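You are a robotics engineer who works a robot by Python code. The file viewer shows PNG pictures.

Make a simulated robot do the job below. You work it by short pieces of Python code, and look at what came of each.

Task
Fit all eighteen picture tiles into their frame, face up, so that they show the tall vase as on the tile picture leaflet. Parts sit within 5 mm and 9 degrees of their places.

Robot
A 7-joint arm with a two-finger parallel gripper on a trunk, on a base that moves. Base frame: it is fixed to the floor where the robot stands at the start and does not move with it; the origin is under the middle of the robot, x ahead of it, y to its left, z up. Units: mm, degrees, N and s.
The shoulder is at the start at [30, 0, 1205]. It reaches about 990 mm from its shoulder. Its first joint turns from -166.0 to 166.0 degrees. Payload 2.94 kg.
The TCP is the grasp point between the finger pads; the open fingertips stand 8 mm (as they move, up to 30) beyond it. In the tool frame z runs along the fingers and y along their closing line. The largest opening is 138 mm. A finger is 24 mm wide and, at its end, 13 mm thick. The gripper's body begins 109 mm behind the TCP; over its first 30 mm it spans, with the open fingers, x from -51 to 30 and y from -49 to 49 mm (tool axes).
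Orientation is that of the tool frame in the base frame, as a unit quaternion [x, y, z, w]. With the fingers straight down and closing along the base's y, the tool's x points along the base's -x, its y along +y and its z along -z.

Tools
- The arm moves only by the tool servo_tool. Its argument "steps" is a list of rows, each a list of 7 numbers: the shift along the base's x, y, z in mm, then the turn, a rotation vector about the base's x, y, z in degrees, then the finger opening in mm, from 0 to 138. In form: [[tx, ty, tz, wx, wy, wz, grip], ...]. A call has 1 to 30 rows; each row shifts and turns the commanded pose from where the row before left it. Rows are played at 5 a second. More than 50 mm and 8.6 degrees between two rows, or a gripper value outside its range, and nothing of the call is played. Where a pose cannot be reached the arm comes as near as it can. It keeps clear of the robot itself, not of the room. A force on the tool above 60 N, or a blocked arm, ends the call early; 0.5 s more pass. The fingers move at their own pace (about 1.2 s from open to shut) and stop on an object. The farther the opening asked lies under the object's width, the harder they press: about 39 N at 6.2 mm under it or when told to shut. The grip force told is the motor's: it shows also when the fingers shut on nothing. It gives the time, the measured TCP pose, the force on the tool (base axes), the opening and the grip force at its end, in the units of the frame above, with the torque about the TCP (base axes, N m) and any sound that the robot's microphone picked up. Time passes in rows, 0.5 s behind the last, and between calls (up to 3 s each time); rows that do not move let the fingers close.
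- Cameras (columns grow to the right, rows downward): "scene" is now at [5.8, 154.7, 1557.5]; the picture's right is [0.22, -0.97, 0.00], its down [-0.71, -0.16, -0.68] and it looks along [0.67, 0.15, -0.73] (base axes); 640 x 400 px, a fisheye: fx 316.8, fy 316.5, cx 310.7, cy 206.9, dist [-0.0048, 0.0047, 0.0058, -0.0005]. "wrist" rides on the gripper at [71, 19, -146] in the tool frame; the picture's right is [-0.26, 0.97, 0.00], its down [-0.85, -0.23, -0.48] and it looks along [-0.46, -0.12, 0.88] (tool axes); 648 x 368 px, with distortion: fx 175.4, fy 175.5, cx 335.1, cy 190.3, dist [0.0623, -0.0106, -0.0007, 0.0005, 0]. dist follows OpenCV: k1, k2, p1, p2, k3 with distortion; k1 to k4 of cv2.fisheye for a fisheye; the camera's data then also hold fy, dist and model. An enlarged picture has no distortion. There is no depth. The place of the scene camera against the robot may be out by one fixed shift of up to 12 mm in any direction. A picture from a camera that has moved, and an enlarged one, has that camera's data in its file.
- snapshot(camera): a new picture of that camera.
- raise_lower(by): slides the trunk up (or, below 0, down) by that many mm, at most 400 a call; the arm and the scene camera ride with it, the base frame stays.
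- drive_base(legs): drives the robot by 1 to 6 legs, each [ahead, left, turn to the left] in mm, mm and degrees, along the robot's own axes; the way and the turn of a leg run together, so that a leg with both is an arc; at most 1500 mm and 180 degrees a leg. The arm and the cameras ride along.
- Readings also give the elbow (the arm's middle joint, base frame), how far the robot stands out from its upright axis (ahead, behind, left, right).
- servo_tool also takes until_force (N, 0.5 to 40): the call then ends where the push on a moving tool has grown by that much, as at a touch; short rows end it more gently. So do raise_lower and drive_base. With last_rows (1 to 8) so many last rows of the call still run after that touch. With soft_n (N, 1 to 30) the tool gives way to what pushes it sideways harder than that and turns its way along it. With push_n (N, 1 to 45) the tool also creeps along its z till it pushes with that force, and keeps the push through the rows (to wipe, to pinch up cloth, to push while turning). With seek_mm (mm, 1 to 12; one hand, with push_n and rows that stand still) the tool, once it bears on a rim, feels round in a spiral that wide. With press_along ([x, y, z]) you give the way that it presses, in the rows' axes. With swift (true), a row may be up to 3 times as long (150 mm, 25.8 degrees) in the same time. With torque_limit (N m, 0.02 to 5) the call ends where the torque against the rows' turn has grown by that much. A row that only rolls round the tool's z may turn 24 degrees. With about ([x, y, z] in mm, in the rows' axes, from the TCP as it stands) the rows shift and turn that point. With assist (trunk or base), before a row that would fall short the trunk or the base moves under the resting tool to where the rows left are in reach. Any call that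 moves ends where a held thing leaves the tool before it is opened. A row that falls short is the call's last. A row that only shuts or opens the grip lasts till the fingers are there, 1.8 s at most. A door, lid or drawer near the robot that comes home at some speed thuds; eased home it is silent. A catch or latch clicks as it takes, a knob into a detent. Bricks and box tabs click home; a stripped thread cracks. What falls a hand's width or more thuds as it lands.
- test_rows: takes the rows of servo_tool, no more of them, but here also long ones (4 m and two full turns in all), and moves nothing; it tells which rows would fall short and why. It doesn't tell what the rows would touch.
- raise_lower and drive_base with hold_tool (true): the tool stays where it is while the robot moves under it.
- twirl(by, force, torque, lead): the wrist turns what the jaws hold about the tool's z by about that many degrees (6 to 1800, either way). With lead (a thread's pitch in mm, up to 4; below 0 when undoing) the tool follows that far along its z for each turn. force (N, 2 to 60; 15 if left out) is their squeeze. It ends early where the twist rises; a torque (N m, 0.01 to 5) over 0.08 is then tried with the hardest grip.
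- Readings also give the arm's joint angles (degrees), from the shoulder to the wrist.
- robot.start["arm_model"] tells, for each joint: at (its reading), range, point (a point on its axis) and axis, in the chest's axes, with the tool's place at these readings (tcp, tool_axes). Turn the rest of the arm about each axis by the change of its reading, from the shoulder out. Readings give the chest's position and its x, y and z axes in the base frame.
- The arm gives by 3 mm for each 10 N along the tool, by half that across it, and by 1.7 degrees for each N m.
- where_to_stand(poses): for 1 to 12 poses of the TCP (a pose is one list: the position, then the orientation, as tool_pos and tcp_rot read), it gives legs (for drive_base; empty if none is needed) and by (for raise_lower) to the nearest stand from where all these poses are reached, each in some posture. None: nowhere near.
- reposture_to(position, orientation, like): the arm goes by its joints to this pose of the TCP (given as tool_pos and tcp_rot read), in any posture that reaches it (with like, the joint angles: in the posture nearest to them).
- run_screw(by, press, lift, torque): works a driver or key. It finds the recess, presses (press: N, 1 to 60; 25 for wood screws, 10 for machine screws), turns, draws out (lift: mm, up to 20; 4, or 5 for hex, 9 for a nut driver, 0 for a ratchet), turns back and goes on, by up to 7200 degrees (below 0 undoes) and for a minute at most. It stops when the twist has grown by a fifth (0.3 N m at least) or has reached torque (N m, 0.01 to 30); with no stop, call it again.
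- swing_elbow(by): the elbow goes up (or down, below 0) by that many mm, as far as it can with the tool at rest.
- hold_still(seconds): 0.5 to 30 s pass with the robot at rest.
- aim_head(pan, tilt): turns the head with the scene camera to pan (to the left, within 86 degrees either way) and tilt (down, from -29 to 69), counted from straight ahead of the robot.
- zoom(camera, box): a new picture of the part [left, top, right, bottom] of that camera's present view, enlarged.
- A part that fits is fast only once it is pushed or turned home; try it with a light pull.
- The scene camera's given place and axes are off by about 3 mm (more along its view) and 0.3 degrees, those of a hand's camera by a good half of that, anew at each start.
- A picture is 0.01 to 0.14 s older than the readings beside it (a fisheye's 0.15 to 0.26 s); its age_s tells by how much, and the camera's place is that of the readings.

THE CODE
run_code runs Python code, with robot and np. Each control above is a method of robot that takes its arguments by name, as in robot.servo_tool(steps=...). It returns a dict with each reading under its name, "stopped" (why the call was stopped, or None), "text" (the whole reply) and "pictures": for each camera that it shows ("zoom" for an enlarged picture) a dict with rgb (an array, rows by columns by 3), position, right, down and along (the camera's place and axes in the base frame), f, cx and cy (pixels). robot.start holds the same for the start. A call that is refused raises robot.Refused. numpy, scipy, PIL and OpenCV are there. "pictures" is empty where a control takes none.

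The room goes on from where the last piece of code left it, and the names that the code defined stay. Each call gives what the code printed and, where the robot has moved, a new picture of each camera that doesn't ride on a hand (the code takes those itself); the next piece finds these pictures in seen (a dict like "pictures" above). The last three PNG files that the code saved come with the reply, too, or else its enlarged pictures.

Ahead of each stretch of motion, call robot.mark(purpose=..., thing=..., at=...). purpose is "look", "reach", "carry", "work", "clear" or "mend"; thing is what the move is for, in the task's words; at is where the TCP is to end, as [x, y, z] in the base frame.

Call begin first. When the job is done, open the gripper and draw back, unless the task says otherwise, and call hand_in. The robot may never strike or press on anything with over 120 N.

Request:
begin()

```text
The code runs in /workdir/runs/start0.
clock: 0.0
tool_pos: [318.0, -155.8, 1101.9]
tcp_rot: [0.0, 1.0, 0.0, 0.0]
ft_force: [-0.4, 0.4, -0.2]
ft_torque: [0.01, 0.0, 0.0]
width: 138.2
grip_force: 0.1
joint angles: [-0.2, -0.4, -28.5, 128.8, -0.3, 51.5, -28.1]
elbow: [54.5, -17.3, 1563.7]
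trunk travel left (down, up): [-425.0, 29.0]
robot x, y, heading: [-1.0, 2.1, 0.1]
stands out: [369.0, 283.0, 283.0, 283.0]
chest position: [0.7, -0.6, 1205.9]
chest axes: [[1.0, 0.0, 0.0], [0.0, 1.0, 0.0], [0.0, 0.0, 1.0]]
head pan, tilt: [12.9, 46.8]
at 0 s; pictures: scene
```

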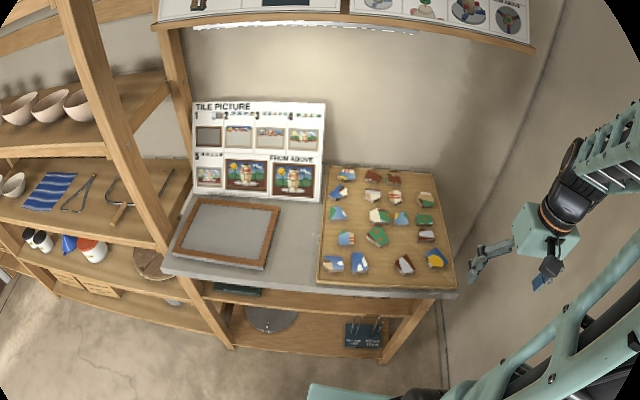

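```python
print(robot.start.keys())
for k,v in robot.start.items():
    if k!='pictures': print(k, v)
from PIL import Image
def save(p,name): Image.fromarray(p['rgb']).save(name)
z=robot.zoom(camera='scene',box=[185,95,335,210]); p=z['pictures']['zoom']; print({k:v for k,v in p.items() if k!='rgb'},p['rgb'].shape); save(p,'a.png'); zl=p
z=robot.zoom(camera='scene',box=[310,155,465,295]); p=z['pictures']['zoom']; save(p,'b.png'); zt=p
z=robot.zoom(camera='scene',box=[160,185,310,285]); p=z['pictures']['zoom']; save(p,'c.png'); zf=p
```

```text
dict_keys(['stopped', 'text', 'clock', 'tool_pos', 'tcp_rot', 'ft_force', 'ft_torque', 'width', 'grip_force', 'joint angles', 'elbow', 'trunk travel left (down, up)', 'robot x, y, heading', 'stands out', 'chest position', 'chest axes', 'head pan, tilt', 'pictures', 'arm_model'])
stopped None
text clock: 0.0
tool_pos: [318.0, -155.8, 1101.9]
tcp_rot: [0.0, 1.0, 0.0, 0.0]
ft_force: [-0.4, 0.4, -0.2]
ft_torque: [0.01, 0.0, 0.0]
width: 138.2
grip_force: 0.1
joint angles: [-0.2, -0.4, -28.5, 128.8, -0.3, 51.5, -28.1]
elbow: [54.5, -17.3, 1563.7]
trunk travel left (down, up): [-425.0, 29.0]
robot x, y, heading: [-1.0, 2.1, 0.1]
stands out: [369.0, 283.0, 283.0, 283.0]
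chest position: [0.7, -0.6, 1205.9]
chest axes: [[1.0, 0.0, 0.0], [0.0, 1.0, 0.0], [0.0, 0.0, 1.0]]
head pan, tilt: [12.9, 46.8]
clock 0.0
tool_pos [318.0, -155.8, 1101.9]
tcp_rot [0.0, 1.0, 0.0, 0.0]
ft_force [-0.4, 0.4, -0.2]
ft_torque [0.01, 0.0, 0.0]
width 138.2
grip_force 0.1
joint angles [-0.2, -0.4, -28.5, 128.8, -0.3, 51.5, -28.1]
elbow [54.5, -17.3, 1563.7]
trunk travel left (down, up) [-425.0, 29.0]
robot x, y, heading [-1.0, 2.1, 0.1]
stands out [369.0, 283.0, 283.0, 283.0]
chest position [0.7, -0.6, 1205.9]
chest axes [[1.0, 0.0, 0.0], [0.0, 1.0, 0.0], [0.0, 0.0, 1.0]]
head pan, tilt [12.9, 46.8]
arm_model {'at': [-0.24, -0.42, -28.53, 128.83, -0.26, 51.55, -28.12], 'range': [[-164.0, 164.0], [-84.0, 118.0], [-147.0, 147.0], [2.0, 147.0], [-164.0, 164.0], [-115.0, 115.0], [-172.0, 172.0]], 'point': [[30.0, 0.0, -140.0], [30.0, 0.0, 0.0], [29.2, 0.0, 108.0], [57.5, -16.2, 360.2], [153.5, -67.7, 317.3], [317.9, -155.6, 169.3], [317.9, -155.6, 99.3]], 'axis': [[0.0, 0.0, -1.0], [-0.0041, 1.0, 0.0], [-0.0074, 0.0, 1.0], [0.4739, 0.8806, 0.0035], [0.6906, -0.3692, -0.6219], [0.4714, 0.8819, 0.0], [-0.0001, 0.0, -1.0]], 'slides': [False, False, False, False, False, False, False], 'tcp': [317.8, -155.6, -102.7], 'tool_axes': [[-1.0, 0.0, 0.0001], [0.0, 1.0, 0.0], [-0.0001, 0.0, -1.0]]}
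{'position': array([   5.8,  154.7, 1557.5]), 'right': array([ 0.2238, -0.9746,  0.    ]), 'down': array([-0.711 , -0.1632, -0.684 ]), 'along': array([ 0.6667,  0.1531, -0.7295]), 'f': 1231.7, 'cx': 540.8, 'cy': 554.6, 'age_s': 0.236} (640, 640, 3)
at 0 s; pictures: a.png, b.png, c.png
```

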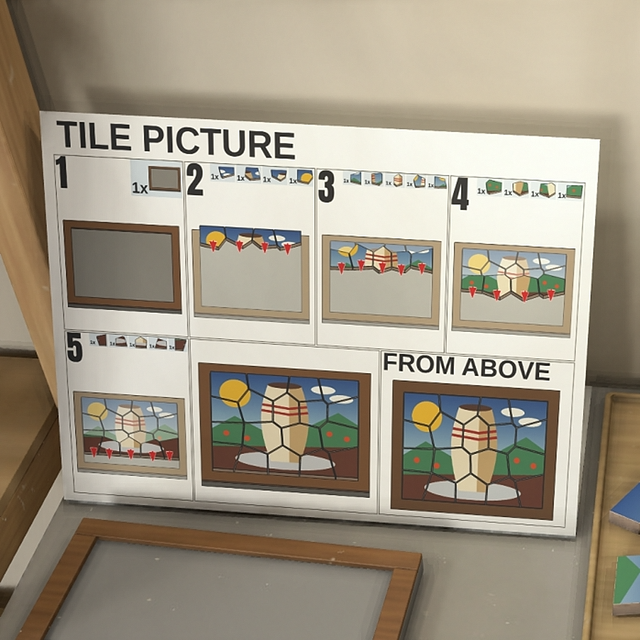

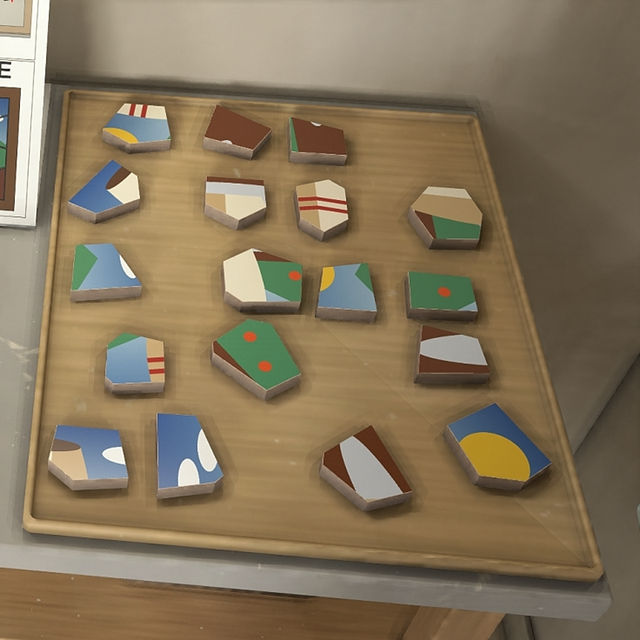

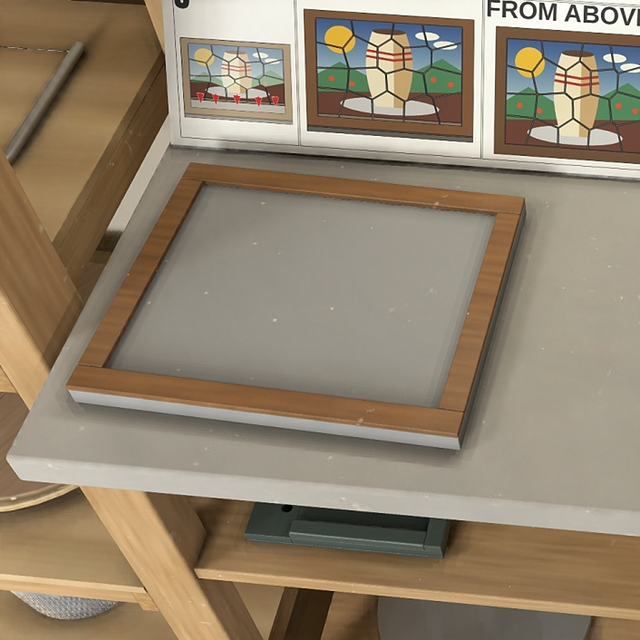

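```python
z=robot.zoom(camera='scene',box=[268,155,320,203]); p=z['pictures']['zoom']; print({k:v for k,v in p.items() if k!='rgb'},p['rgb'].shape); save(p,'a.png'); zref=p
z=robot.zoom(camera='scene',box=[220,108,290,155]); p=z['pictures']['zoom']; save(p,'b.png')
z=robot.zoom(camera='scene',box=[192,148,272,200]); p=z['pictures']['zoom']; save(p,'c.png')
```

```text
{'position': array([   5.8,  154.7, 1557.5]), 'right': array([ 0.2238, -0.9746,  0.    ]), 'down': array([-0.711 , -0.1632, -0.684 ]), 'along': array([ 0.6667,  0.1531, -0.7295]), 'f': 2387.5, 'cx': 447.8, 'cy': 533.7, 'age_s': 0.236} (640, 640, 3)
at 0 s; pictures: a.png, b.png, c.png
```

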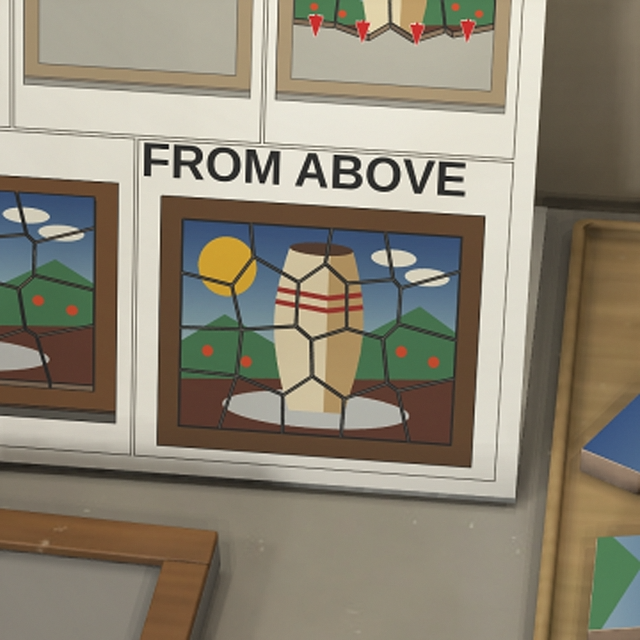

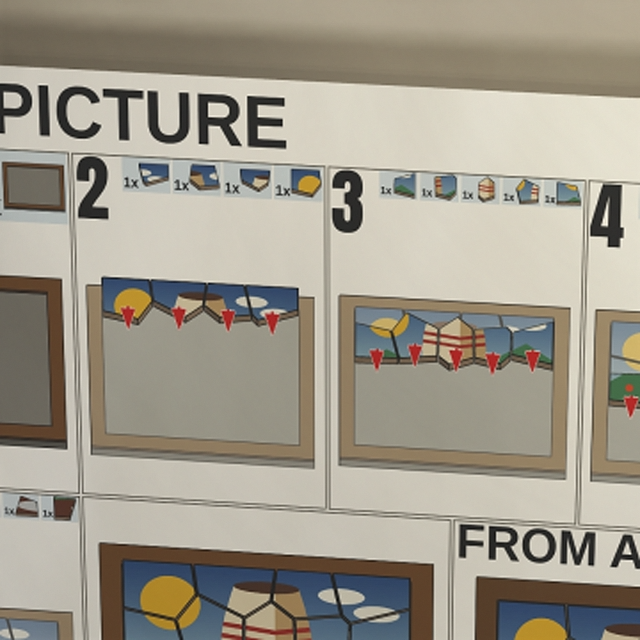

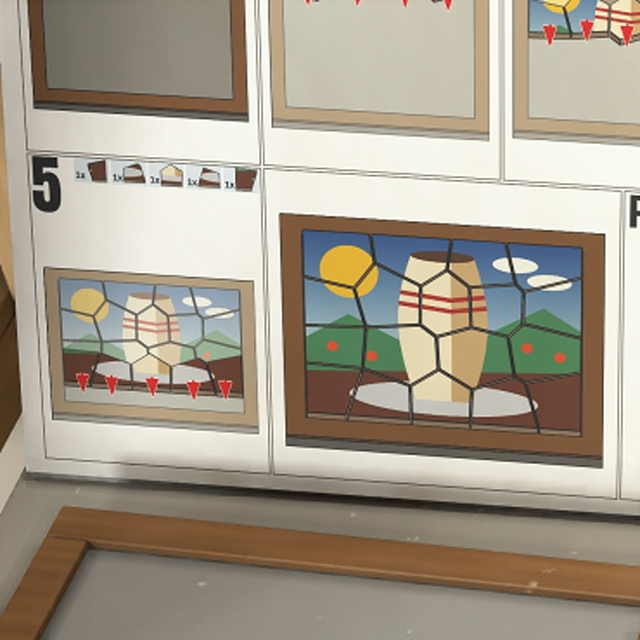

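```python
import cv2
src=np.float32([[182.5,218],[463,237],[452.5,444.5],[178,427]])
W,H=1120,840
M=cv2.getPerspectiveTransform(src,np.float32([[40,40],[W+40,40],[W+40,H+40],[40,H+40]]))
ref=cv2.warpPerspective(zref['rgb'],M,(W+80,H+80),flags=cv2.INTER_CUBIC)
Image.fromarray(ref).save('a.png')
s=robot.snapshot(camera='wrist'); print(s['text']); p=s['pictures']['wrist']; print({k:v for k,v in p.items() if k!='rgb'}); save(p,'b.png')
s=robot.snapshot(camera='scene');  p=s['pictures']['scene']; print({k:v for k,v in p.items() if k!='rgb'})
```

```text
taken
{'position': array([ 247. , -135.3, 1248.1]), 'right': array([ 0.2613,  0.9653, -0.002 ]), 'down': array([ 0.8504, -0.2292,  0.4736]), 'along': array([ 0.4566, -0.1255, -0.8808]), 'f': 175.4, 'cx': 335.1, 'cy': 190.3, 'fy': 175.5, 'dist': array([ 0.0623, -0.0106, -0.0007,  0.0005,  0.    ]), 'model': 'radial', 'age_s': 0.052}
{'position': array([   5.8,  154.7, 1557.5]), 'right': array([ 0.2238, -0.9746,  0.    ]), 'down': array([-0.711 , -0.1632, -0.684 ]), 'along': array([ 0.6667,  0.1531, -0.7295]), 'f': 316.8, 'cx': 310.7, 'cy': 206.9, 'fy': 316.5, 'dist': array([-0.0048,  0.0047,  0.0058, -0.0005]), 'model': 'fisheye', 'age_s': 0.236}
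at 0 s; pictures: a.png, b.png
```

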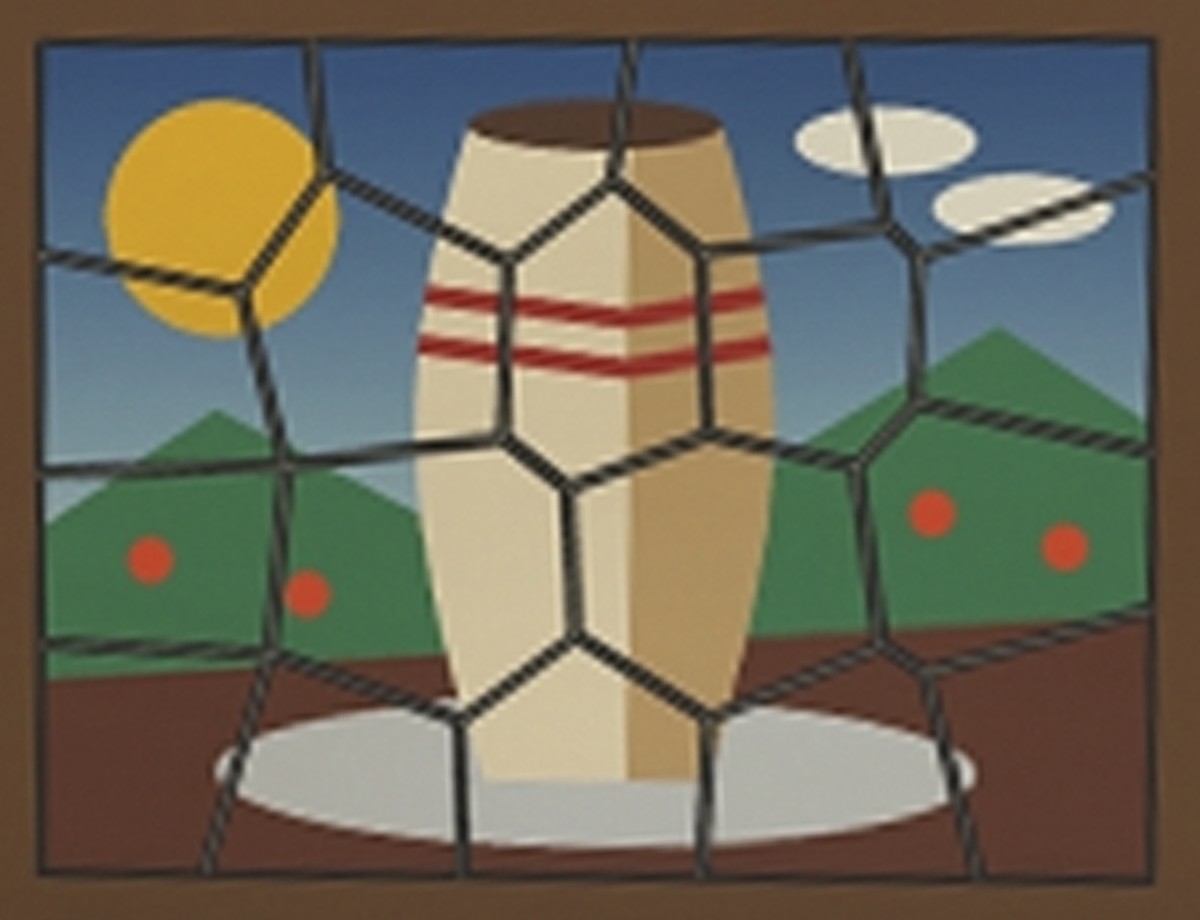

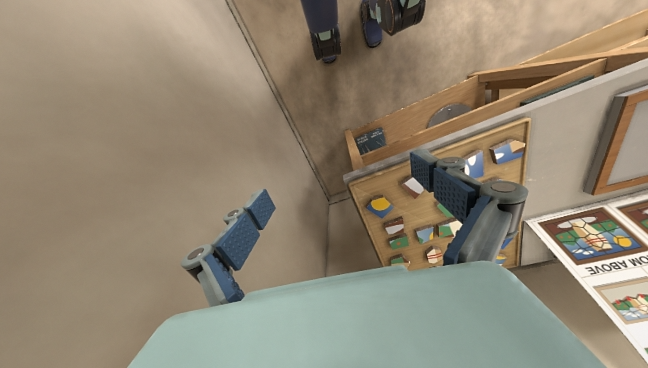

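```python
z=robot.zoom(camera='wrist',box=[335,105,455,225]); zw1=z['pictures']['zoom']; print({k:v for k,v in zw1.items() if k!='rgb'},zw1['rgb'].shape); save(zw1,'a.png')
z=robot.zoom(camera='wrist',box=[450,70,648,260]); zw2=z['pictures']['zoom']; print({k:v for k,v in zw2.items() if k!='rgb'},zw2['rgb'].shape); save(zw2,'b.png')
z=robot.zoom(camera='scene',box=[385,215,465,295]); zs1=z['pictures']['zoom']; print({k:v for k,v in zs1.items() if k!='rgb'}); save(zs1,'c.png')
```

```text
{'position': array([ 247. , -135.3, 1248.1]), 'right': array([ 0.2613,  0.9653, -0.002 ]), 'down': array([ 0.8504, -0.2292,  0.4736]), 'along': array([ 0.4566, -0.1255, -0.8808]), 'f': 550.0, 'cx': 141.1, 'cy': 263.4, 'age_s': 0.052} (372, 648, 3)
{'position': array([ 247. , -135.3, 1248.1]), 'right': array([ 0.2613,  0.9653, -0.002 ]), 'down': array([ 0.8504, -0.2292,  0.4736]), 'along': array([ 0.4566, -0.1255, -0.8808]), 'f': 357.6, 'cx': 5.7, 'cy': 234.2, 'age_s': 0.052} (372, 648, 3)
{'position': array([   5.8,  154.7, 1557.5]), 'right': array([ 0.2238, -0.9746,  0.    ]), 'down': array([-0.711 , -0.1632, -0.684 ]), 'along': array([ 0.6667,  0.1531, -0.7295]), 'f': 2085.1, 'cx': -498.6, 'cy': -32.3, 'age_s': 0.236}
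at 0 s; pictures: a.png, b.png, c.png
```

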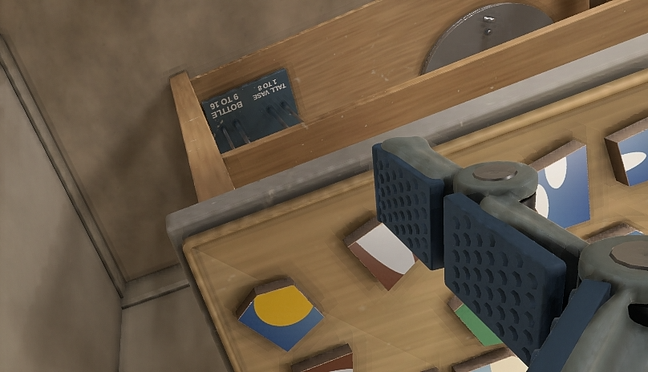

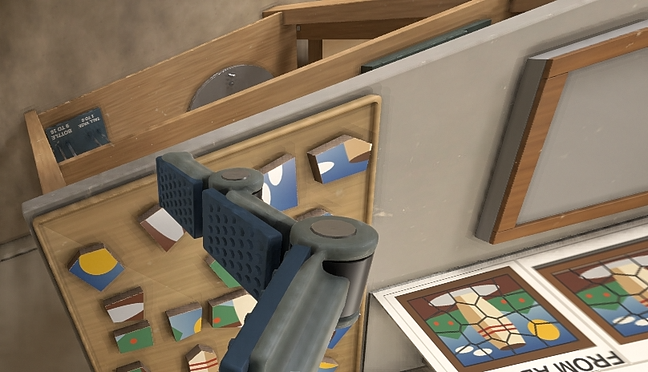

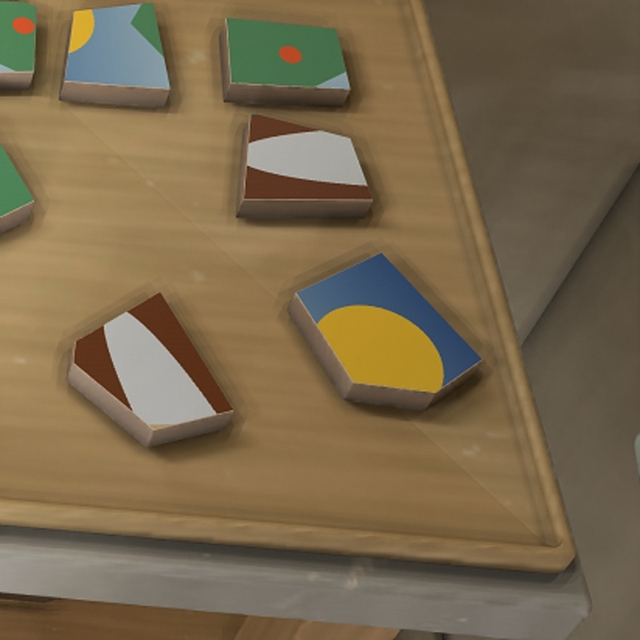

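```python
def ray(p,u,v):
    if p.get('model')=='radial':
        K=np.array([[p['f'],0,p['cx']],[0,p['fy'],p['cy']],[0,0,1]])
        x,y=cv2.undistortPointsIter(np.array([[[u,v]]],float),K,np.array(p['dist'],float),None,None,(3,50,1e-9))[0,0]
    elif p.get('model')=='fisheye':
        K=np.array([[p['f'],0,p['cx']],[0,p['fy'],p['cy']],[0,0,1]])
        x,y=cv2.fisheye.undistortPoints(np.array([[[u,v]]],float),K,np.array(p['dist'],float))[0,0]
    else:
        x=(u-p['cx'])/p['f']; y=(v-p['cy'])/p['f']
    d=x*np.array(p['right'])+y*np.array(p['down'])+np.array(p['along'])
    return np.array(p['position'],float), d/np.linalg.norm(d)
def tri(obs):
    A=np.zeros((3,3));b=np.zeros(3);R=[]
    for p,u,v in obs:
        o,d=ray(p,u,v);P=np.eye(3)-np.outer(d,d);A+=P;b+=P@o;R.append((o,P))
    X=np.linalg.solve(A,b)
    return X.round(1),[round(float(np.linalg.norm(P@(X-o))),1) for o,P in R]
def onz(p,u,v,z):
    o,d=ray(p,u,v); return o+d*(z-o[2])/d[2]
def proj(p,X):
    X=np.asarray(X,float); D=X-np.array(p['position'])
    c=np.stack([D@p['right'],D@p['down'],D@p['along']],-1)
    x=c[...,0]/c[...,2];y=c[...,1]/c[...,2]
    if p.get('model')=='radial':
        k1,k2,p1,p2,k3=p['dist'];r2=x*x+y*y;g=1+k1*r2+k2*r2**2+k3*r2**3
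        xd=x*g+2*p1*x*y+p2*(r2+2*x*x);yd=y*g+p1*(r2+2*y*y)+2*p2*x*y
        return np.stack([xd*p['f']+p['cx'],yd*p['fy']+p['cy']],-1)
    if p.get('model')=='fisheye':
        k=p['dist'];r=np.sqrt(x*x+y*y)+1e-12;t=np.arctan(r);td=t*(1+k[0]*t**2+k[1]*t**4+k[2]*t**6+k[3]*t**8)
        return np.stack([x*td/r*p['f']+p['cx'],y*td/r*p['fy']+p['cy']],-1)
    return np.stack([x*p['f']+p['cx'],y*p['f']+p['cy']],-1)
print(tri([(zw1,287,351),(zs1,381,254)]))
print(tri([(zw1,324,317),(zs1,295,294)]))
print(tri([(zw1,238,319),(zs1,482,360)]))
print(tri([(zw1,389,291),(zs1,161,293)]))
print('frame', tri([(zw2,551,59),(zf,459,436)]), tri([(zw2,492,243),(zf,524,197)]))
print('table corner', tri([(zw1,167,215),(zs1,590,602)]))
```

```text
(array([579.6, -88.1, 844. ]), [0.8, 0.8])
(array([549. , -52. , 846.7]), [0.8, 0.8])
(array([ 535.1, -124.8,  843. ]), [1.6, 1.6])
(array([532.9,   2.4, 852.4]), [1.0, 1.0])
frame (array([400.8, 369.7, 863.4]), [2.5, 2.5]) (array([620.4, 391.7, 860.7]), [2.4, 2.4])
table corner (array([ 430.7, -158.3,  839.3]), [9.2, 9.2])
at 0 s; pictures: none, as the robot has not moved
```

```python
def ortho(p,x0,x1,y0,y1,z,s=3.0,mask=False):
    # image up = +x, left = +y
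    H=int((x1-x0)*s);W=int((y1-y0)*s)
    xs=x1-(np.arange(H)+.5)/s; ys=y1-(np.arange(W)+.5)/s
    X=np.stack([np.repeat(xs[:,None],W,1),np.repeat(ys[None],H,0),np.full((H,W),z)],-1)
    uv=proj(p,X).astype(np.float32)
    im=cv2.remap(p['rgb'],uv[...,0],uv[...,1],cv2.INTER_CUBIC)
    if mask:
        h,w=p['rgb'].shape[:2]
        m=np.minimum(np.minimum(uv[...,0],w-1-uv[...,0]),np.minimum(uv[...,1],h-1-uv[...,1]))
        return im,m
    return im
def mosaic(ps,x0,x1,y0,y1,z,s=3.0):
    best=None
    for p in ps:
        im,m=ortho(p,x0,x1,y0,y1,z,s,True)
        if best is None: best=im.copy();bm=m
        else:
            k=m>bm;best[k]=im[k];bm=np.maximum(bm,m)
    return best
def grid(im,x0,x1,y0,y1,s,step=50):
    im=im.copy()
    for x in np.arange(np.ceil(x0/step)*step,x1,step):
        r=int((x1-x)*s);cv2.line(im,(0,r),(12,r),(255,255,0),1);cv2.putText(im,str(int(x)),(14,r+4),0,.45,(255,255,0),1)
    for y in np.arange(np.ceil(y0/step)*step,y1,step):
        c=int((y1-y)*s);cv2.line(im,(c,0),(c,12),(255,255,0),1);cv2.putText(im,str(int(y)),(c-12,26),0,.45,(255,255,0),1)
    return im
TZ=[]
for u in (315,360,405):
    for v in (158,200,240):
        TZ.append(robot.zoom(camera='scene',box=[u,v,u+56,v+56])['pictures']['zoom'])
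FZ=[]
for u in (165,205,240):
    for v in (188,225):
        FZ.append(robot.zoom(camera='scene',box=[u,v,u+56,v+56])['pictures']['zoom'])
print([p['f'] for p in TZ])
im=mosaic(TZ,430,930,-200,280,845,2.4); Image.fromarray(grid(im,430,930,-200,280,2.4)).save('a.png')
im=mosaic(FZ,340,700,330,720,860,2.8); Image.fromarray(grid(im,340,700,330,720,2.8)).save('b.png')
```

```text
[2387.5, 2387.5, 2387.5, 2387.5, 2387.5, 2387.5, 2387.5, 2387.5, 2387.5]
at 0 s; pictures: a.png, b.png
```

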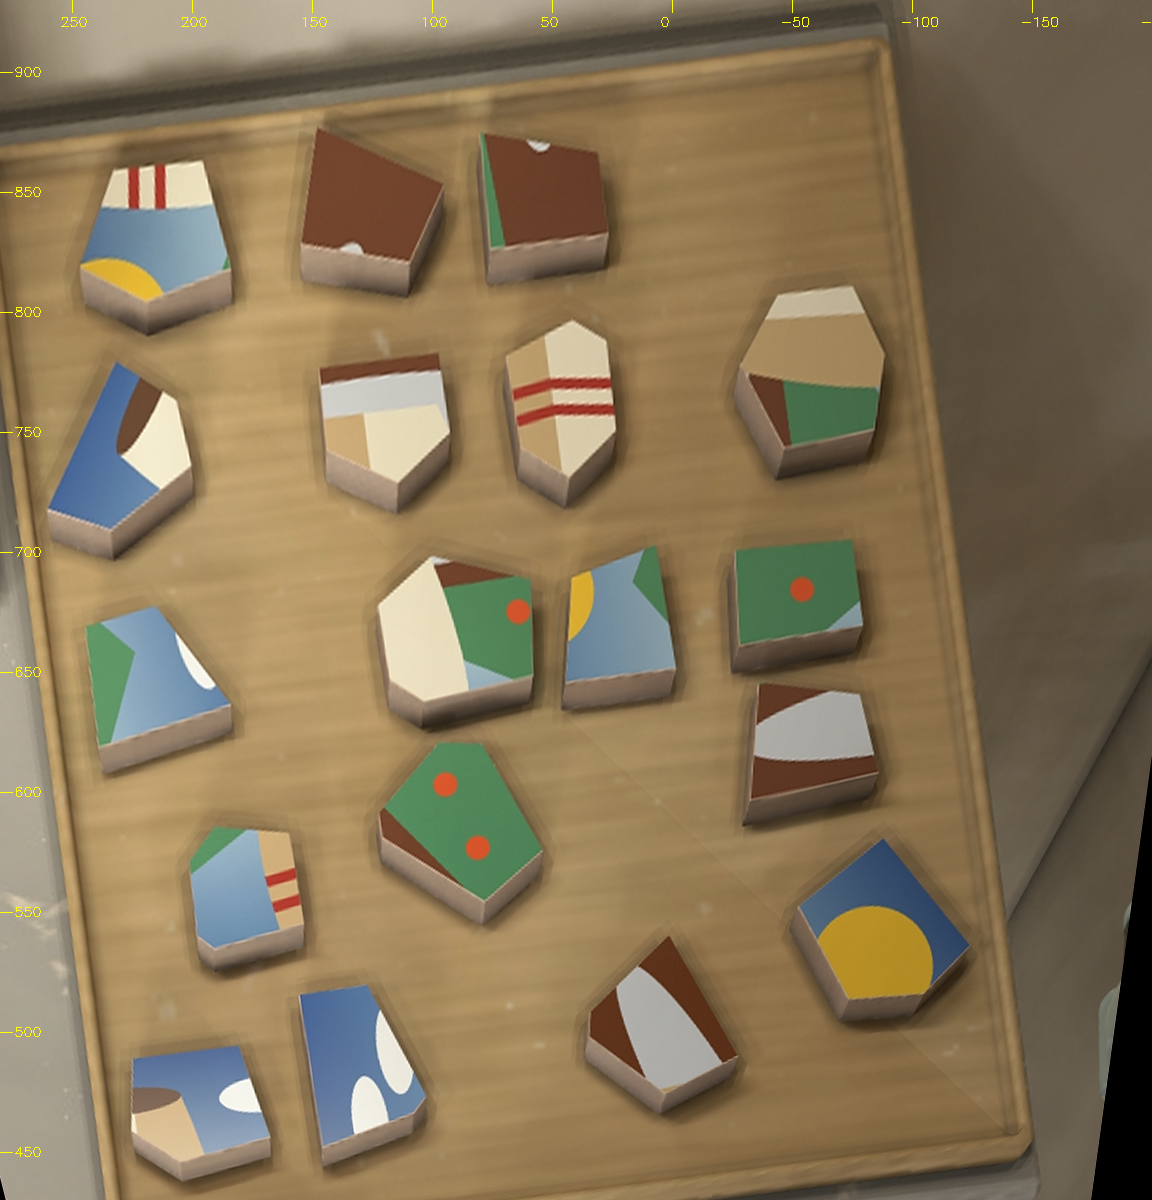

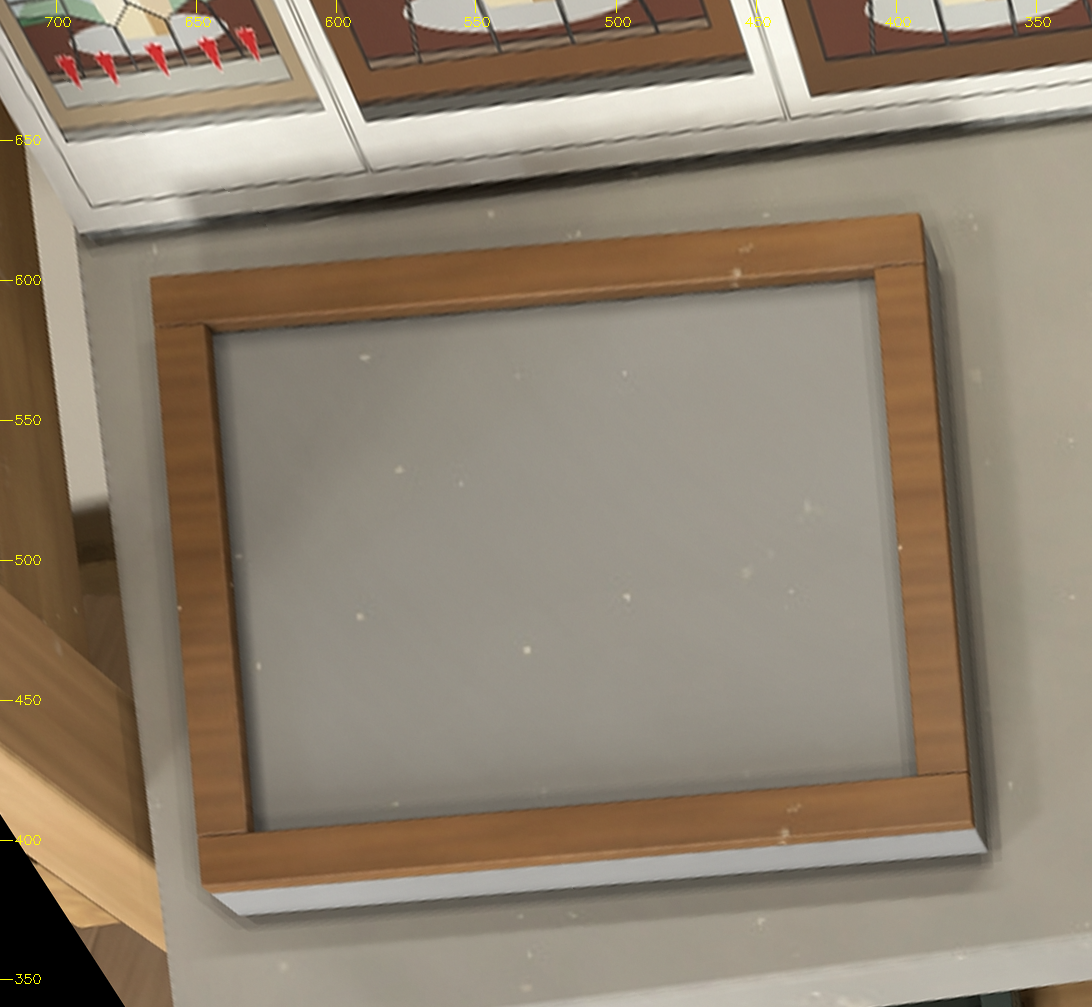

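```python
sc=robot.snapshot(camera='scene')['pictures']['scene']
Image.fromarray(cv2.resize(sc['rgb'],None,fx=2.2,fy=2.2,interpolation=cv2.INTER_CUBIC)).save('a.png')
zb=robot.zoom(camera='scene',box=[170,250,470,400])['pictures']['zoom']; save(zb,'b.png')
zc=robot.zoom(camera='wrist',box=[240,0,560,180])['pictures']['zoom']; save(zc,'c.png')
for n,(u,v) in dict(legR=(385,362),legL=(232,348)).items(): print(n,onz(sc,u,v,0))
for n,(u,v) in dict(tl=(162,265),tr=(457,291)).items(): print(n,onz(sc,u,v,838))
```

```text
legR [ 482.44603482 -114.05741422    0.        ]
legL [382.77452694 650.86283086   0.        ]
tl [344.93628926 670.32789061 838.        ]
tr [ 447.83556569 -149.52109137  838.        ]
at 0 s; pictures: a.png, b.png, c.png
```

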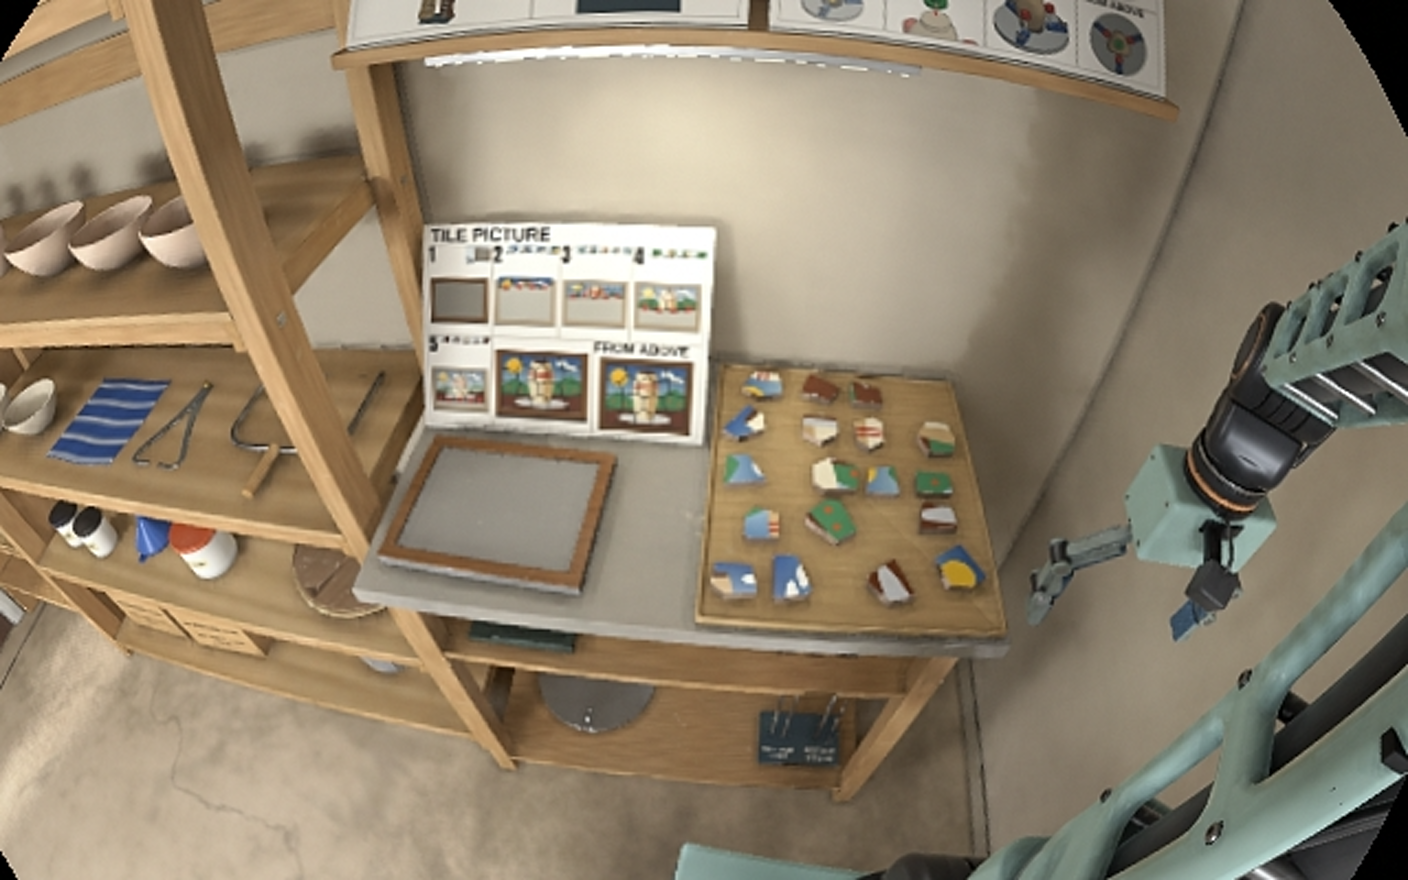

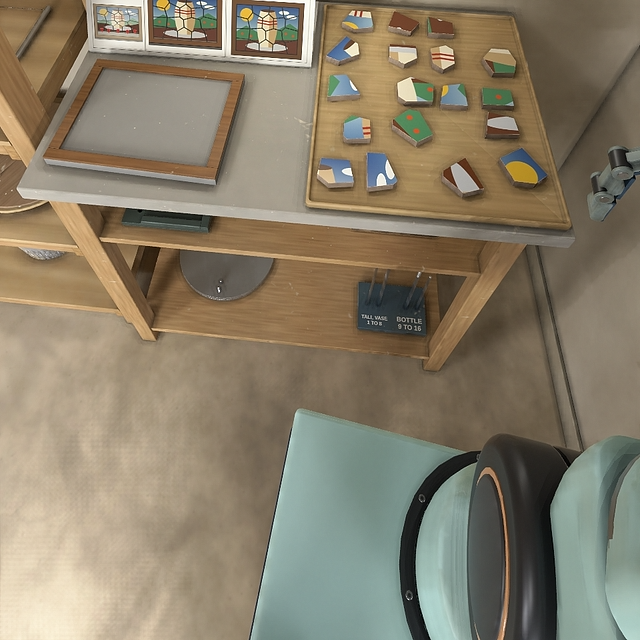

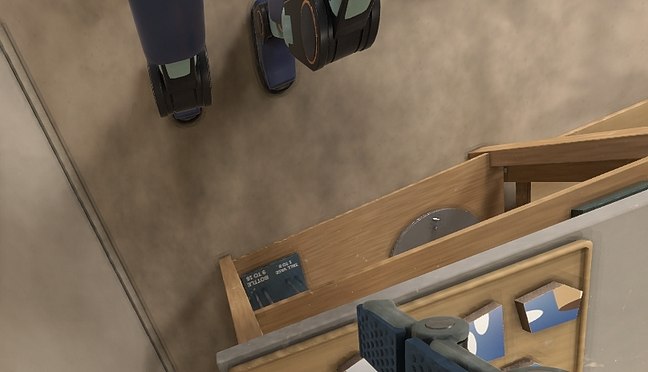

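```python
from scipy import ndimage as ndi, optimize as opt
LV=dict(TL=(41,42),TR=(1153,41),BL=(42,873),BR=(1152,881),T1=(310,42),T2=(632,42),T3=(849,42),L1=(42,256),L2=(42,472),L3=(42,645),R1=(1152,176),R2=(1152,451),R3=(1152,608),B1=(205,875),B2=(463,877),B3=(702,878),B4=(979,880),
a=(326,174),b=(242,292),c=(508,261),d=(613,181),e=(703,252),f=(886,225),g=(920,259),h=(916,405),i=(857,465),j=(708,433),k=(569,489),l=(503,438),m=(287,463),n=(272,654),o=(459,720),p=(576,636),q=(709,718),r=(880,646),s=(927,676))
TP={'1a':dict(TL=(883,838),T1=(970,944),a=(918,995),b=(847,999),L1=(797,907)),
'1b':dict(T1=(48,510),T2=(117,362),d=(177,399),c=(191,466),a=(110,530)),
'1c':dict(T2=(132,1059),T3=(239,1046),f=(270,1137),e=(180,1161),d=(132,1129)),
'1d':dict(T3=(367,985),TR=(299,995),R1=(321,1146),g=(414,1114),f=(426,1097)),
'2a':dict(L1=(564,679),b=(571,575),m=(657,545),L2=(675,668)),
'2b':dict(b=(150,301),a=(80,265),c=(113,170),l=(203,160),m=(231,269)),
'2c':dict(c=(615,430),d=(567,475),e=(518,450),j=(505,355),k=(573,320),l=(606,338)),
'2d':dict(e=(303,924),f=(215,950),g=(197,935),h=(189,858),i=(214,826),j=(289,832)),
'2e':dict(g=(158,606),R1=(231,705),R2=(101,745),h=(86,626)),
'3a':dict(L2=(862,625),m=(853,540),n=(736,550),L3=(739,645)),
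'3b':dict(m=(533,676),l=(421,701),k=(387,680),p=(378,603),o=(432,556),n=(531,577)),
'3c':dict(k=(853,286),j=(885,355),i=(874,429),r=(784,446),q=(741,362),p=(778,294)),
'3d':dict(i=(439,743),h=(482,742),R2=(543,852),R3=(484,901),s=(382,836),r=(379,812)),
'4a':dict(L3=(489,247),n=(480,133),B1=(599,153),BL=(608,233)),
'4b':dict(n=(759,683),o=(861,693),B2=(878,771),B1=(750,799)),
'4c':dict(o=(450,433),p=(396,483),q=(325,452),B3=(320,368),B2=(439,353)),
'4d':dict(q=(662,1093),r=(588,1037),s=(590,1012),B4=(669,936),B3=(738,1056)),
'4e':dict(s=(301,243),R3=(317,128),BR=(444,184),B4=(409,262))}
P0={t:np.array([[930-v/2.4,280-u/2.4] for u,v in d.values()]) for t,d in TP.items()}
def area(P): return .5*np.sum(P[:,0]*np.roll(P[:,1],-1)-P[:,1]*np.roll(P[:,0],-1))
print({t:round(area(P)) for t,P in P0.items()})
def samp(p,X):
    uv=proj(p,X); im=p.setdefault('f32',p['rgb'].astype(np.float32))
    sh=uv.shape[:-1]; uv=uv.reshape(-1,2)
    out=np.stack([ndi.map_coordinates(im[...,c],[uv[:,1],uv[:,0]],order=1,cval=np.nan) for c in range(3)],-1)
    return out.reshape(sh+(3,))
def edgepts(p,A,B,z,rng=1.5,step=.8,trim=1.5,sig=.25,sigp=None):
    # returns points on strongest edge near segment AB (2D) in the plane z
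    L=np.linalg.norm(B-A);t=(B-A)/L;n=np.array([t[1],-t[0]])
    ss=np.arange(trim,L-trim+1e-6,step)
    if len(ss)<2: return np.zeros((0,2)),np.zeros(0),n
    oo=np.arange(-rng-.6,rng+.601,.1)
    G=A+ss[:,None,None]*t+oo[None,:,None]*n
    X=np.concatenate([G,np.full(G.shape[:2]+(1,),z)],-1)
    C=samp(p,X); ok=~np.isnan(C).any((1,2)); C=np.nan_to_num(C)
    D=ndi.gaussian_filter1d(C,sig/.1,axis=1,order=1)*10
    D=ndi.uniform_filter1d(D,3,axis=0,mode='nearest')
    g=np.linalg.norm(D,axis=2); g[:,:6]=0; g[:,-6:]=0
    gw=g*(np.exp(-.5*(oo/sigp)**2) if sigp else 1)
    k=gw.argmax(1); w=g[np.arange(len(ss)),k]*ok*(k>6)*(k<len(oo)-7)
    return G[np.arange(len(ss)),k],w,n
def fitline(Q,w,A,B):
    t=(B-A)/np.linalg.norm(B-A);n=np.array([t[1],-t[0]]);s=(Q-A)@t;o=(Q-A)@n;L=np.linalg.norm(B-A)
    ww=np.clip(w/40,0,1)
    f=lambda x:np.r_[ww*(o-(x[0]+(x[1]-x[0])*s/L)),.1*x,.3*(x[1]-x[0])]
    x=opt.least_squares(f,[np.median(o)]*2,loss='cauchy',f_scale=.2).x
    return A+x[0]*n,B+x[1]*n
def isect(l1,l2):
    d1=l1[1]-l1[0];d2=l2[1]-l2[0];s=np.linalg.solve(np.c_[d1,-d2],l2[0]-l1[0]);return l1[0]+s[0]*d1
def freefit(p,P,z,**k):
    ls=[]
    for i in range(len(P)):
        A,B=P[i],P[(i+1)%len(P)];Q,w,n=edgepts(p,A,B,z,**k);ls.append(fitline(Q,w,A,B))
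    return np.array([isect(ls[i-1],ls[i]) for i in range(len(P))])
def zoom_at(cam,X,half,ref=None):
    ref=ref or robot.snapshot(camera=cam)['pictures'][cam]
    u,v=proj(ref,X); return robot.zoom(camera=cam,box=[float(u-half),float(v-half),float(u+half),float(v+half)])['pictures']['zoom']
P1={};SZ={};ims=[]
for t,P in P0.items():
    c=P.mean(0); p=zoom_at('scene',[*c,845],26,sc); SZ[t]=p
    Q=freefit(p,P,845,rng=1.3); Q=freefit(p,Q,845,rng=.8); P1[t]=Q
    im=ortho(p,c[0]-48,c[0]+48,c[1]-48,c[1]+48,845,3).copy()
    for q in Q: cv2.circle(im,(int((c[1]+48-q[1])*3*16)-8,int((c[0]+48-q[0])*3*16)-8),32,(255,0,255),-1,cv2.LINE_AA,4)
    cv2.putText(im,t,(5,20),0,.7,(255,255,255),2); ims.append(im[:286,:286])
    print(t,np.abs(Q-P).max().round(2),end='; ')
ims+= [ims[0]*0]*2
Image.fromarray(np.vstack([np.hstack(ims[i*5:i*5+5]) for i in range(4)])).save('a.png')
```

```text
{'1a': -2830, '1b': -2363, '1c': -2069, '1d': 2286, '2a': -1961, '2b': -2580, '2c': -2144, '2d': -1923, '2e': -2140, '3a': 1891, '3b': -3079, '3c': -2937, '3d': -2705, '4a': -1999, '4b': -1943, '4c': -2214, '4d': -2214, '4e': -2135}
1a 2.52; 1b 0.6; 1c 0.94; 1d 0.29; 2a 1.63; 2b 1.09; 2c 1.37; 2d 1.63; 2e 1.48; 3a 0.56; 3b 1.14; 3c 0.83; 3d 1.1; 4a 1.09; 4b 0.56; 4c 0.92; 4d 1.64; 4e 0.29;
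at 0 s; pictures: a.png
```

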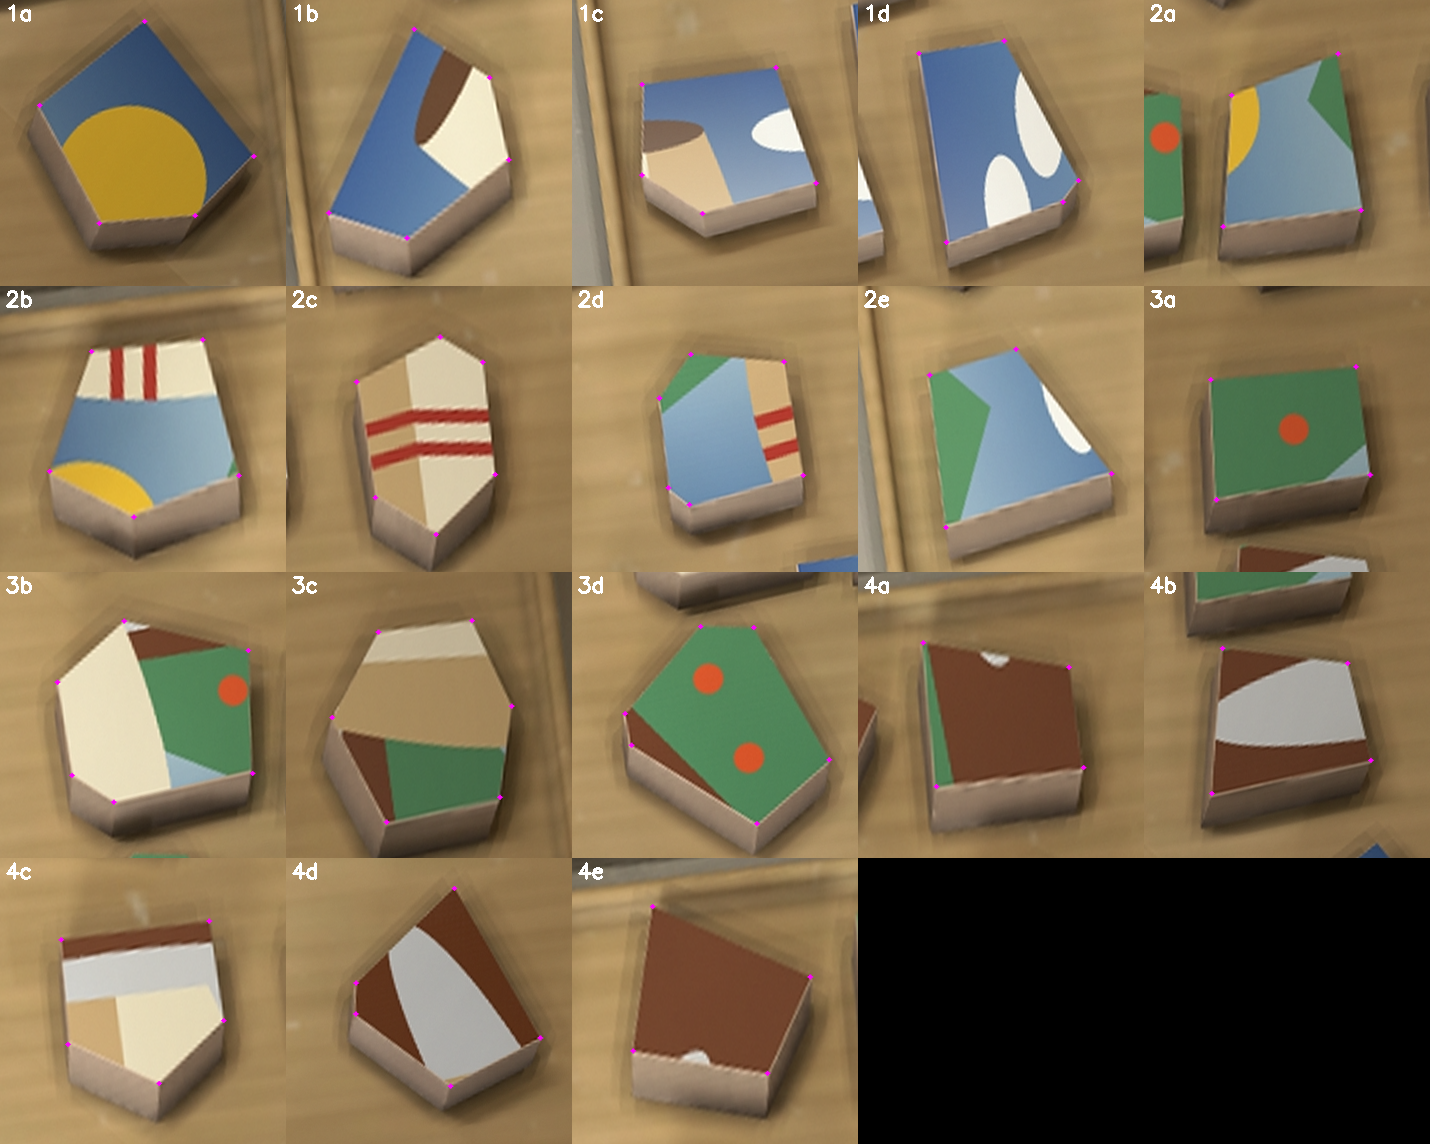

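```python
TP['1d']=dict(T3=(321,1146),TR=(299,995),R1=(367,985),g=(426,1097),f=(414,1114))
TP['3a']=dict(L2=(862,625),m=(739,645),n=(736,550),L3=(853,540))
for t in ('1d','3a'):
    P0[t]=np.array([[930-v/2.4,280-u/2.4] for u,v in TP[t].values()])
    P1[t]=freefit(SZ[t],freefit(SZ[t],P0[t],845,rng=1.3),845,rng=.8)
NAMES=list(TP); CELL={t:list(d) for t,d in TP.items()}
EDG=sorted({tuple(sorted((c[i],c[(i+1)%len(c)]))) for c in CELL.values() for i in range(len(c))})
cnt={e:sum(1 for c in CELL.values() for i in range(len(c)) if tuple(sorted((c[i],c[(i+1)%len(c)])))==e) for e in EDG}
# dark line centres in the leaflet
rf=ref.astype(np.float32)
dark=np.linalg.norm(rf-np.array([45,45,42.]),axis=2)
LL={};wid=[]
for e in EDG:
    A,B=np.array(LV[e[0]],float),np.array(LV[e[1]],float);L=np.linalg.norm(B-A);t=(B-A)/L;n=np.array([t[1],-t[0]])
    ss=np.arange(14,L-14,2.);oo=np.arange(-16,16.1,.5)
    G=A+ss[:,None,None]*t+oo[None,:,None]*n
    C=np.stack([ndi.map_coordinates(rf[...,c],[G[...,1],G[...,0]],order=1) for c in range(3)],-1)
    pts=[]
    for i in range(len(ss)):
        c=C[i];l=c[:4].mean(0);r=c[-4:].mean(0);dk=np.array([42,42,40.])
        al=np.clip(((c-l)@(dk-l))/((dk-l)@(dk-l)),0,1);ar=np.clip(((c-r)@(dk-r))/((dk-r)@(dk-r)),0,1)
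        a=np.where(oo<0,al,ar); a=np.clip(a/max(a.max(),1e-3)*1.25,0,1); a[a<.25]=0
        if a.sum()>0: pts.append((ss[i],(a*oo).sum()/a.sum(),a.sum()*.5))
    pts=np.array(pts);x=opt.least_squares(lambda x:np.r_[pts[:,1]-(x[0]+(x[1]-x[0])*pts[:,0]/L),.3*(x[1]-x[0])],[0,0],loss='cauchy',f_scale=1).x
    LL[e]=(A+x[0]*n,B+x[1]*n,L); wid.append((cnt[e],np.median(pts[:,2])))
wid=np.array(wid);print('line width px',np.median(wid[wid[:,0]==2,1]),np.median(wid[wid[:,0]==1,1]))
def Rm(a): return np.array([[np.cos(a),-np.sin(a)],[np.sin(a),np.cos(a)]])
def inset(P,ds):
    ls=[];sg=np.sign(area(P))
    for i in range(len(P)):
        A,B=P[i],P[(i+1)%len(P)];t=(B-A)/np.linalg.norm(B-A);n=sg*np.array([-t[1],t[0]]);ls.append((A+ds[i]*n,B+ds[i]*n))
    return np.array([isect(ls[i-1],ls[i]) for i in range(len(P))])
def rigid(P,Q):
    a=P-P.mean(0);b=Q-Q.mean(0);th=np.arctan2((a[:,0]*b[:,1]-a[:,1]*b[:,0]).sum(),(a*b).sum());return th,Q.mean(0)-Rm(th)@P.mean(0)
VN=list(LV)
def unpack(x):
    Wd,Hd,g=x[:3];Hm=np.r_[x[3:11],1].reshape(3,3);V={}
    for i,n in enumerate(VN):
        v=x[11+2*i:13+2*i].copy()
        if n[0]=='T':v[0]=Hd/2
        if n[0]=='B':v[0]=-Hd/2
        if n[0]=='L' or n in('TL','BL'):v[1]=Wd/2
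        if n[0]=='R' or n in('TR','BR'):v[1]=-Wd/2
        V[n]=v
    return Wd,Hd,g,Hm,V
def polys(V,g): return {t:inset(np.array([V[n] for n in c]),[g/2]*len(c)) for t,c in CELL.items()}
def edgeres(M,Q):
    r=[]
    for i in range(len(M)):
        j=(i+1)%len(M);t=M[j]-M[i];L=np.linalg.norm(t);n=np.array([t[1],-t[0]])/L;w=min(1,np.sqrt(L/40))
        for s in (.2,.8): r.append(w*((Q[i]*(1-s)+Q[j]*s)-M[i])@n)
    return np.array(r)
def res(x,meas):
    Wd,Hd,g,Hm,V=unpack(x);r=[]
    for e,(A,B,L) in LL.items():
        q=[]
        for n in e:
            h=Hm@np.r_[V[n]/100,1];q.append(h[:2]/h[2]*100)
        t=(q[1]-q[0])/np.linalg.norm(q[1]-q[0]);nn=np.array([t[1],-t[0]]);w=min(1,np.sqrt(L/190))*(1 if cnt[e]==2 else .3)
        for s in(.2,.8): r.append(w*((A*(1-s)+B*s)-q[0])@nn/4.6/.2)
    PP=polys(V,g)
    for ms in meas:
        for t,Q in ms.items():
            th,tr=rigid(Q,PP[t]); r+=list(edgeres(PP[t],Q@Rm(th).T+tr)/.2)
    return np.r_[r,1e-3*(x[11:]-x0[11:])]
x0=np.r_[240,180,3,0,-4.63,5.97,-4.64,0,4.6,0,0,np.array([[(460-LV[n][1])/4.64,(597-LV[n][0])/4.63] for n in VN]).ravel()]
sol=opt.least_squares(res,x0,args=([P1],),loss='soft_l1',f_scale=1.5)
Wd,Hd,g,Hm,V=unpack(sol.x);print(Wd,Hd,g,np.sqrt(np.mean(sol.fun**2)), np.sqrt(np.diag(np.linalg.inv(sol.jac.T@sol.jac))[:3]))
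PP=polys(V,g)
for t in NAMES:
    th,tr=rigid(PP[t],P1[t]);print(t,round(np.degrees(th),1),np.abs(edgeres(PP[t]@Rm(th).T+tr,P1[t])).max().round(2),P1[t].mean(0).round(0))
```

```text
line width px 16.39530550016199 12.156653121177804
238.4621396030195 181.7611831872225 1.1610337381760965 0.623909495569087 [1.5002938  1.29547523 0.33779581]
1a -51.2 0.3 [540. -89.]
1b 65.0 0.12 [741. 226.]
1c 7.3 0.14 [469. 201.]
1d 98.2 0.34 [485. 128.]
2a 97.0 0.33 [672.  23.]
2b 97.5 0.37 [833. 215.]
2c -172.6 0.26 [765.  45.]
2d -173.0 0.14 [560. 182.]
2e -72.1 0.35 [650. 220.]
3a -172.6 0.08 [684. -52.]
3b -174.3 0.4 [666.  93.]
3c -85.9 0.46 [779. -61.]
3d -48.4 0.18 [591.  92.]
4a 97.5 0.28 [850.  53.]
4b 12.3 0.25 [623. -58.]
4c -172.6 0.39 [756. 119.]
4d 119.9 0.19 [502.   9.]
4e 66.0 0.23 [845. 127.]
at 0 s; pictures: none, as the robot has not moved
```

```python
q=[0,1,0,0]
for poses in ([[835,215,868]],[[850,55,868]],[[555,610,880]],[[835,215,868],[850,55,868],[780,-60,868],[555,610,880],[530,-88,868],[425,420,880]],[[900,200,868]],[[950,200,868]],[[1000,200,868]]):
    r=robot.where_to_stand(poses=[p+q for p in poses]); print(poses, r['text'])
```

```text
[[835, 215, 868]] legs: None
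by: None
[[850, 55, 868]] legs: [[150.0, 0.0, 0.0]]
by: 0.0
[[555, 610, 880]] legs: [[75.0, 300.0, 0.0]]
by: 0.0
[[835, 215, 868], [850, 55, 868], [780, -60, 868], [555, 610, 880], [530, -88, 868], [425, 420, 880]] legs: None
by: None
[[900, 200, 868]] legs: None
by: None
[[950, 200, 868]] legs: None
by: None
[[1000, 200, 868]] legs: None
by: None
at 0 s; pictures: scene
```

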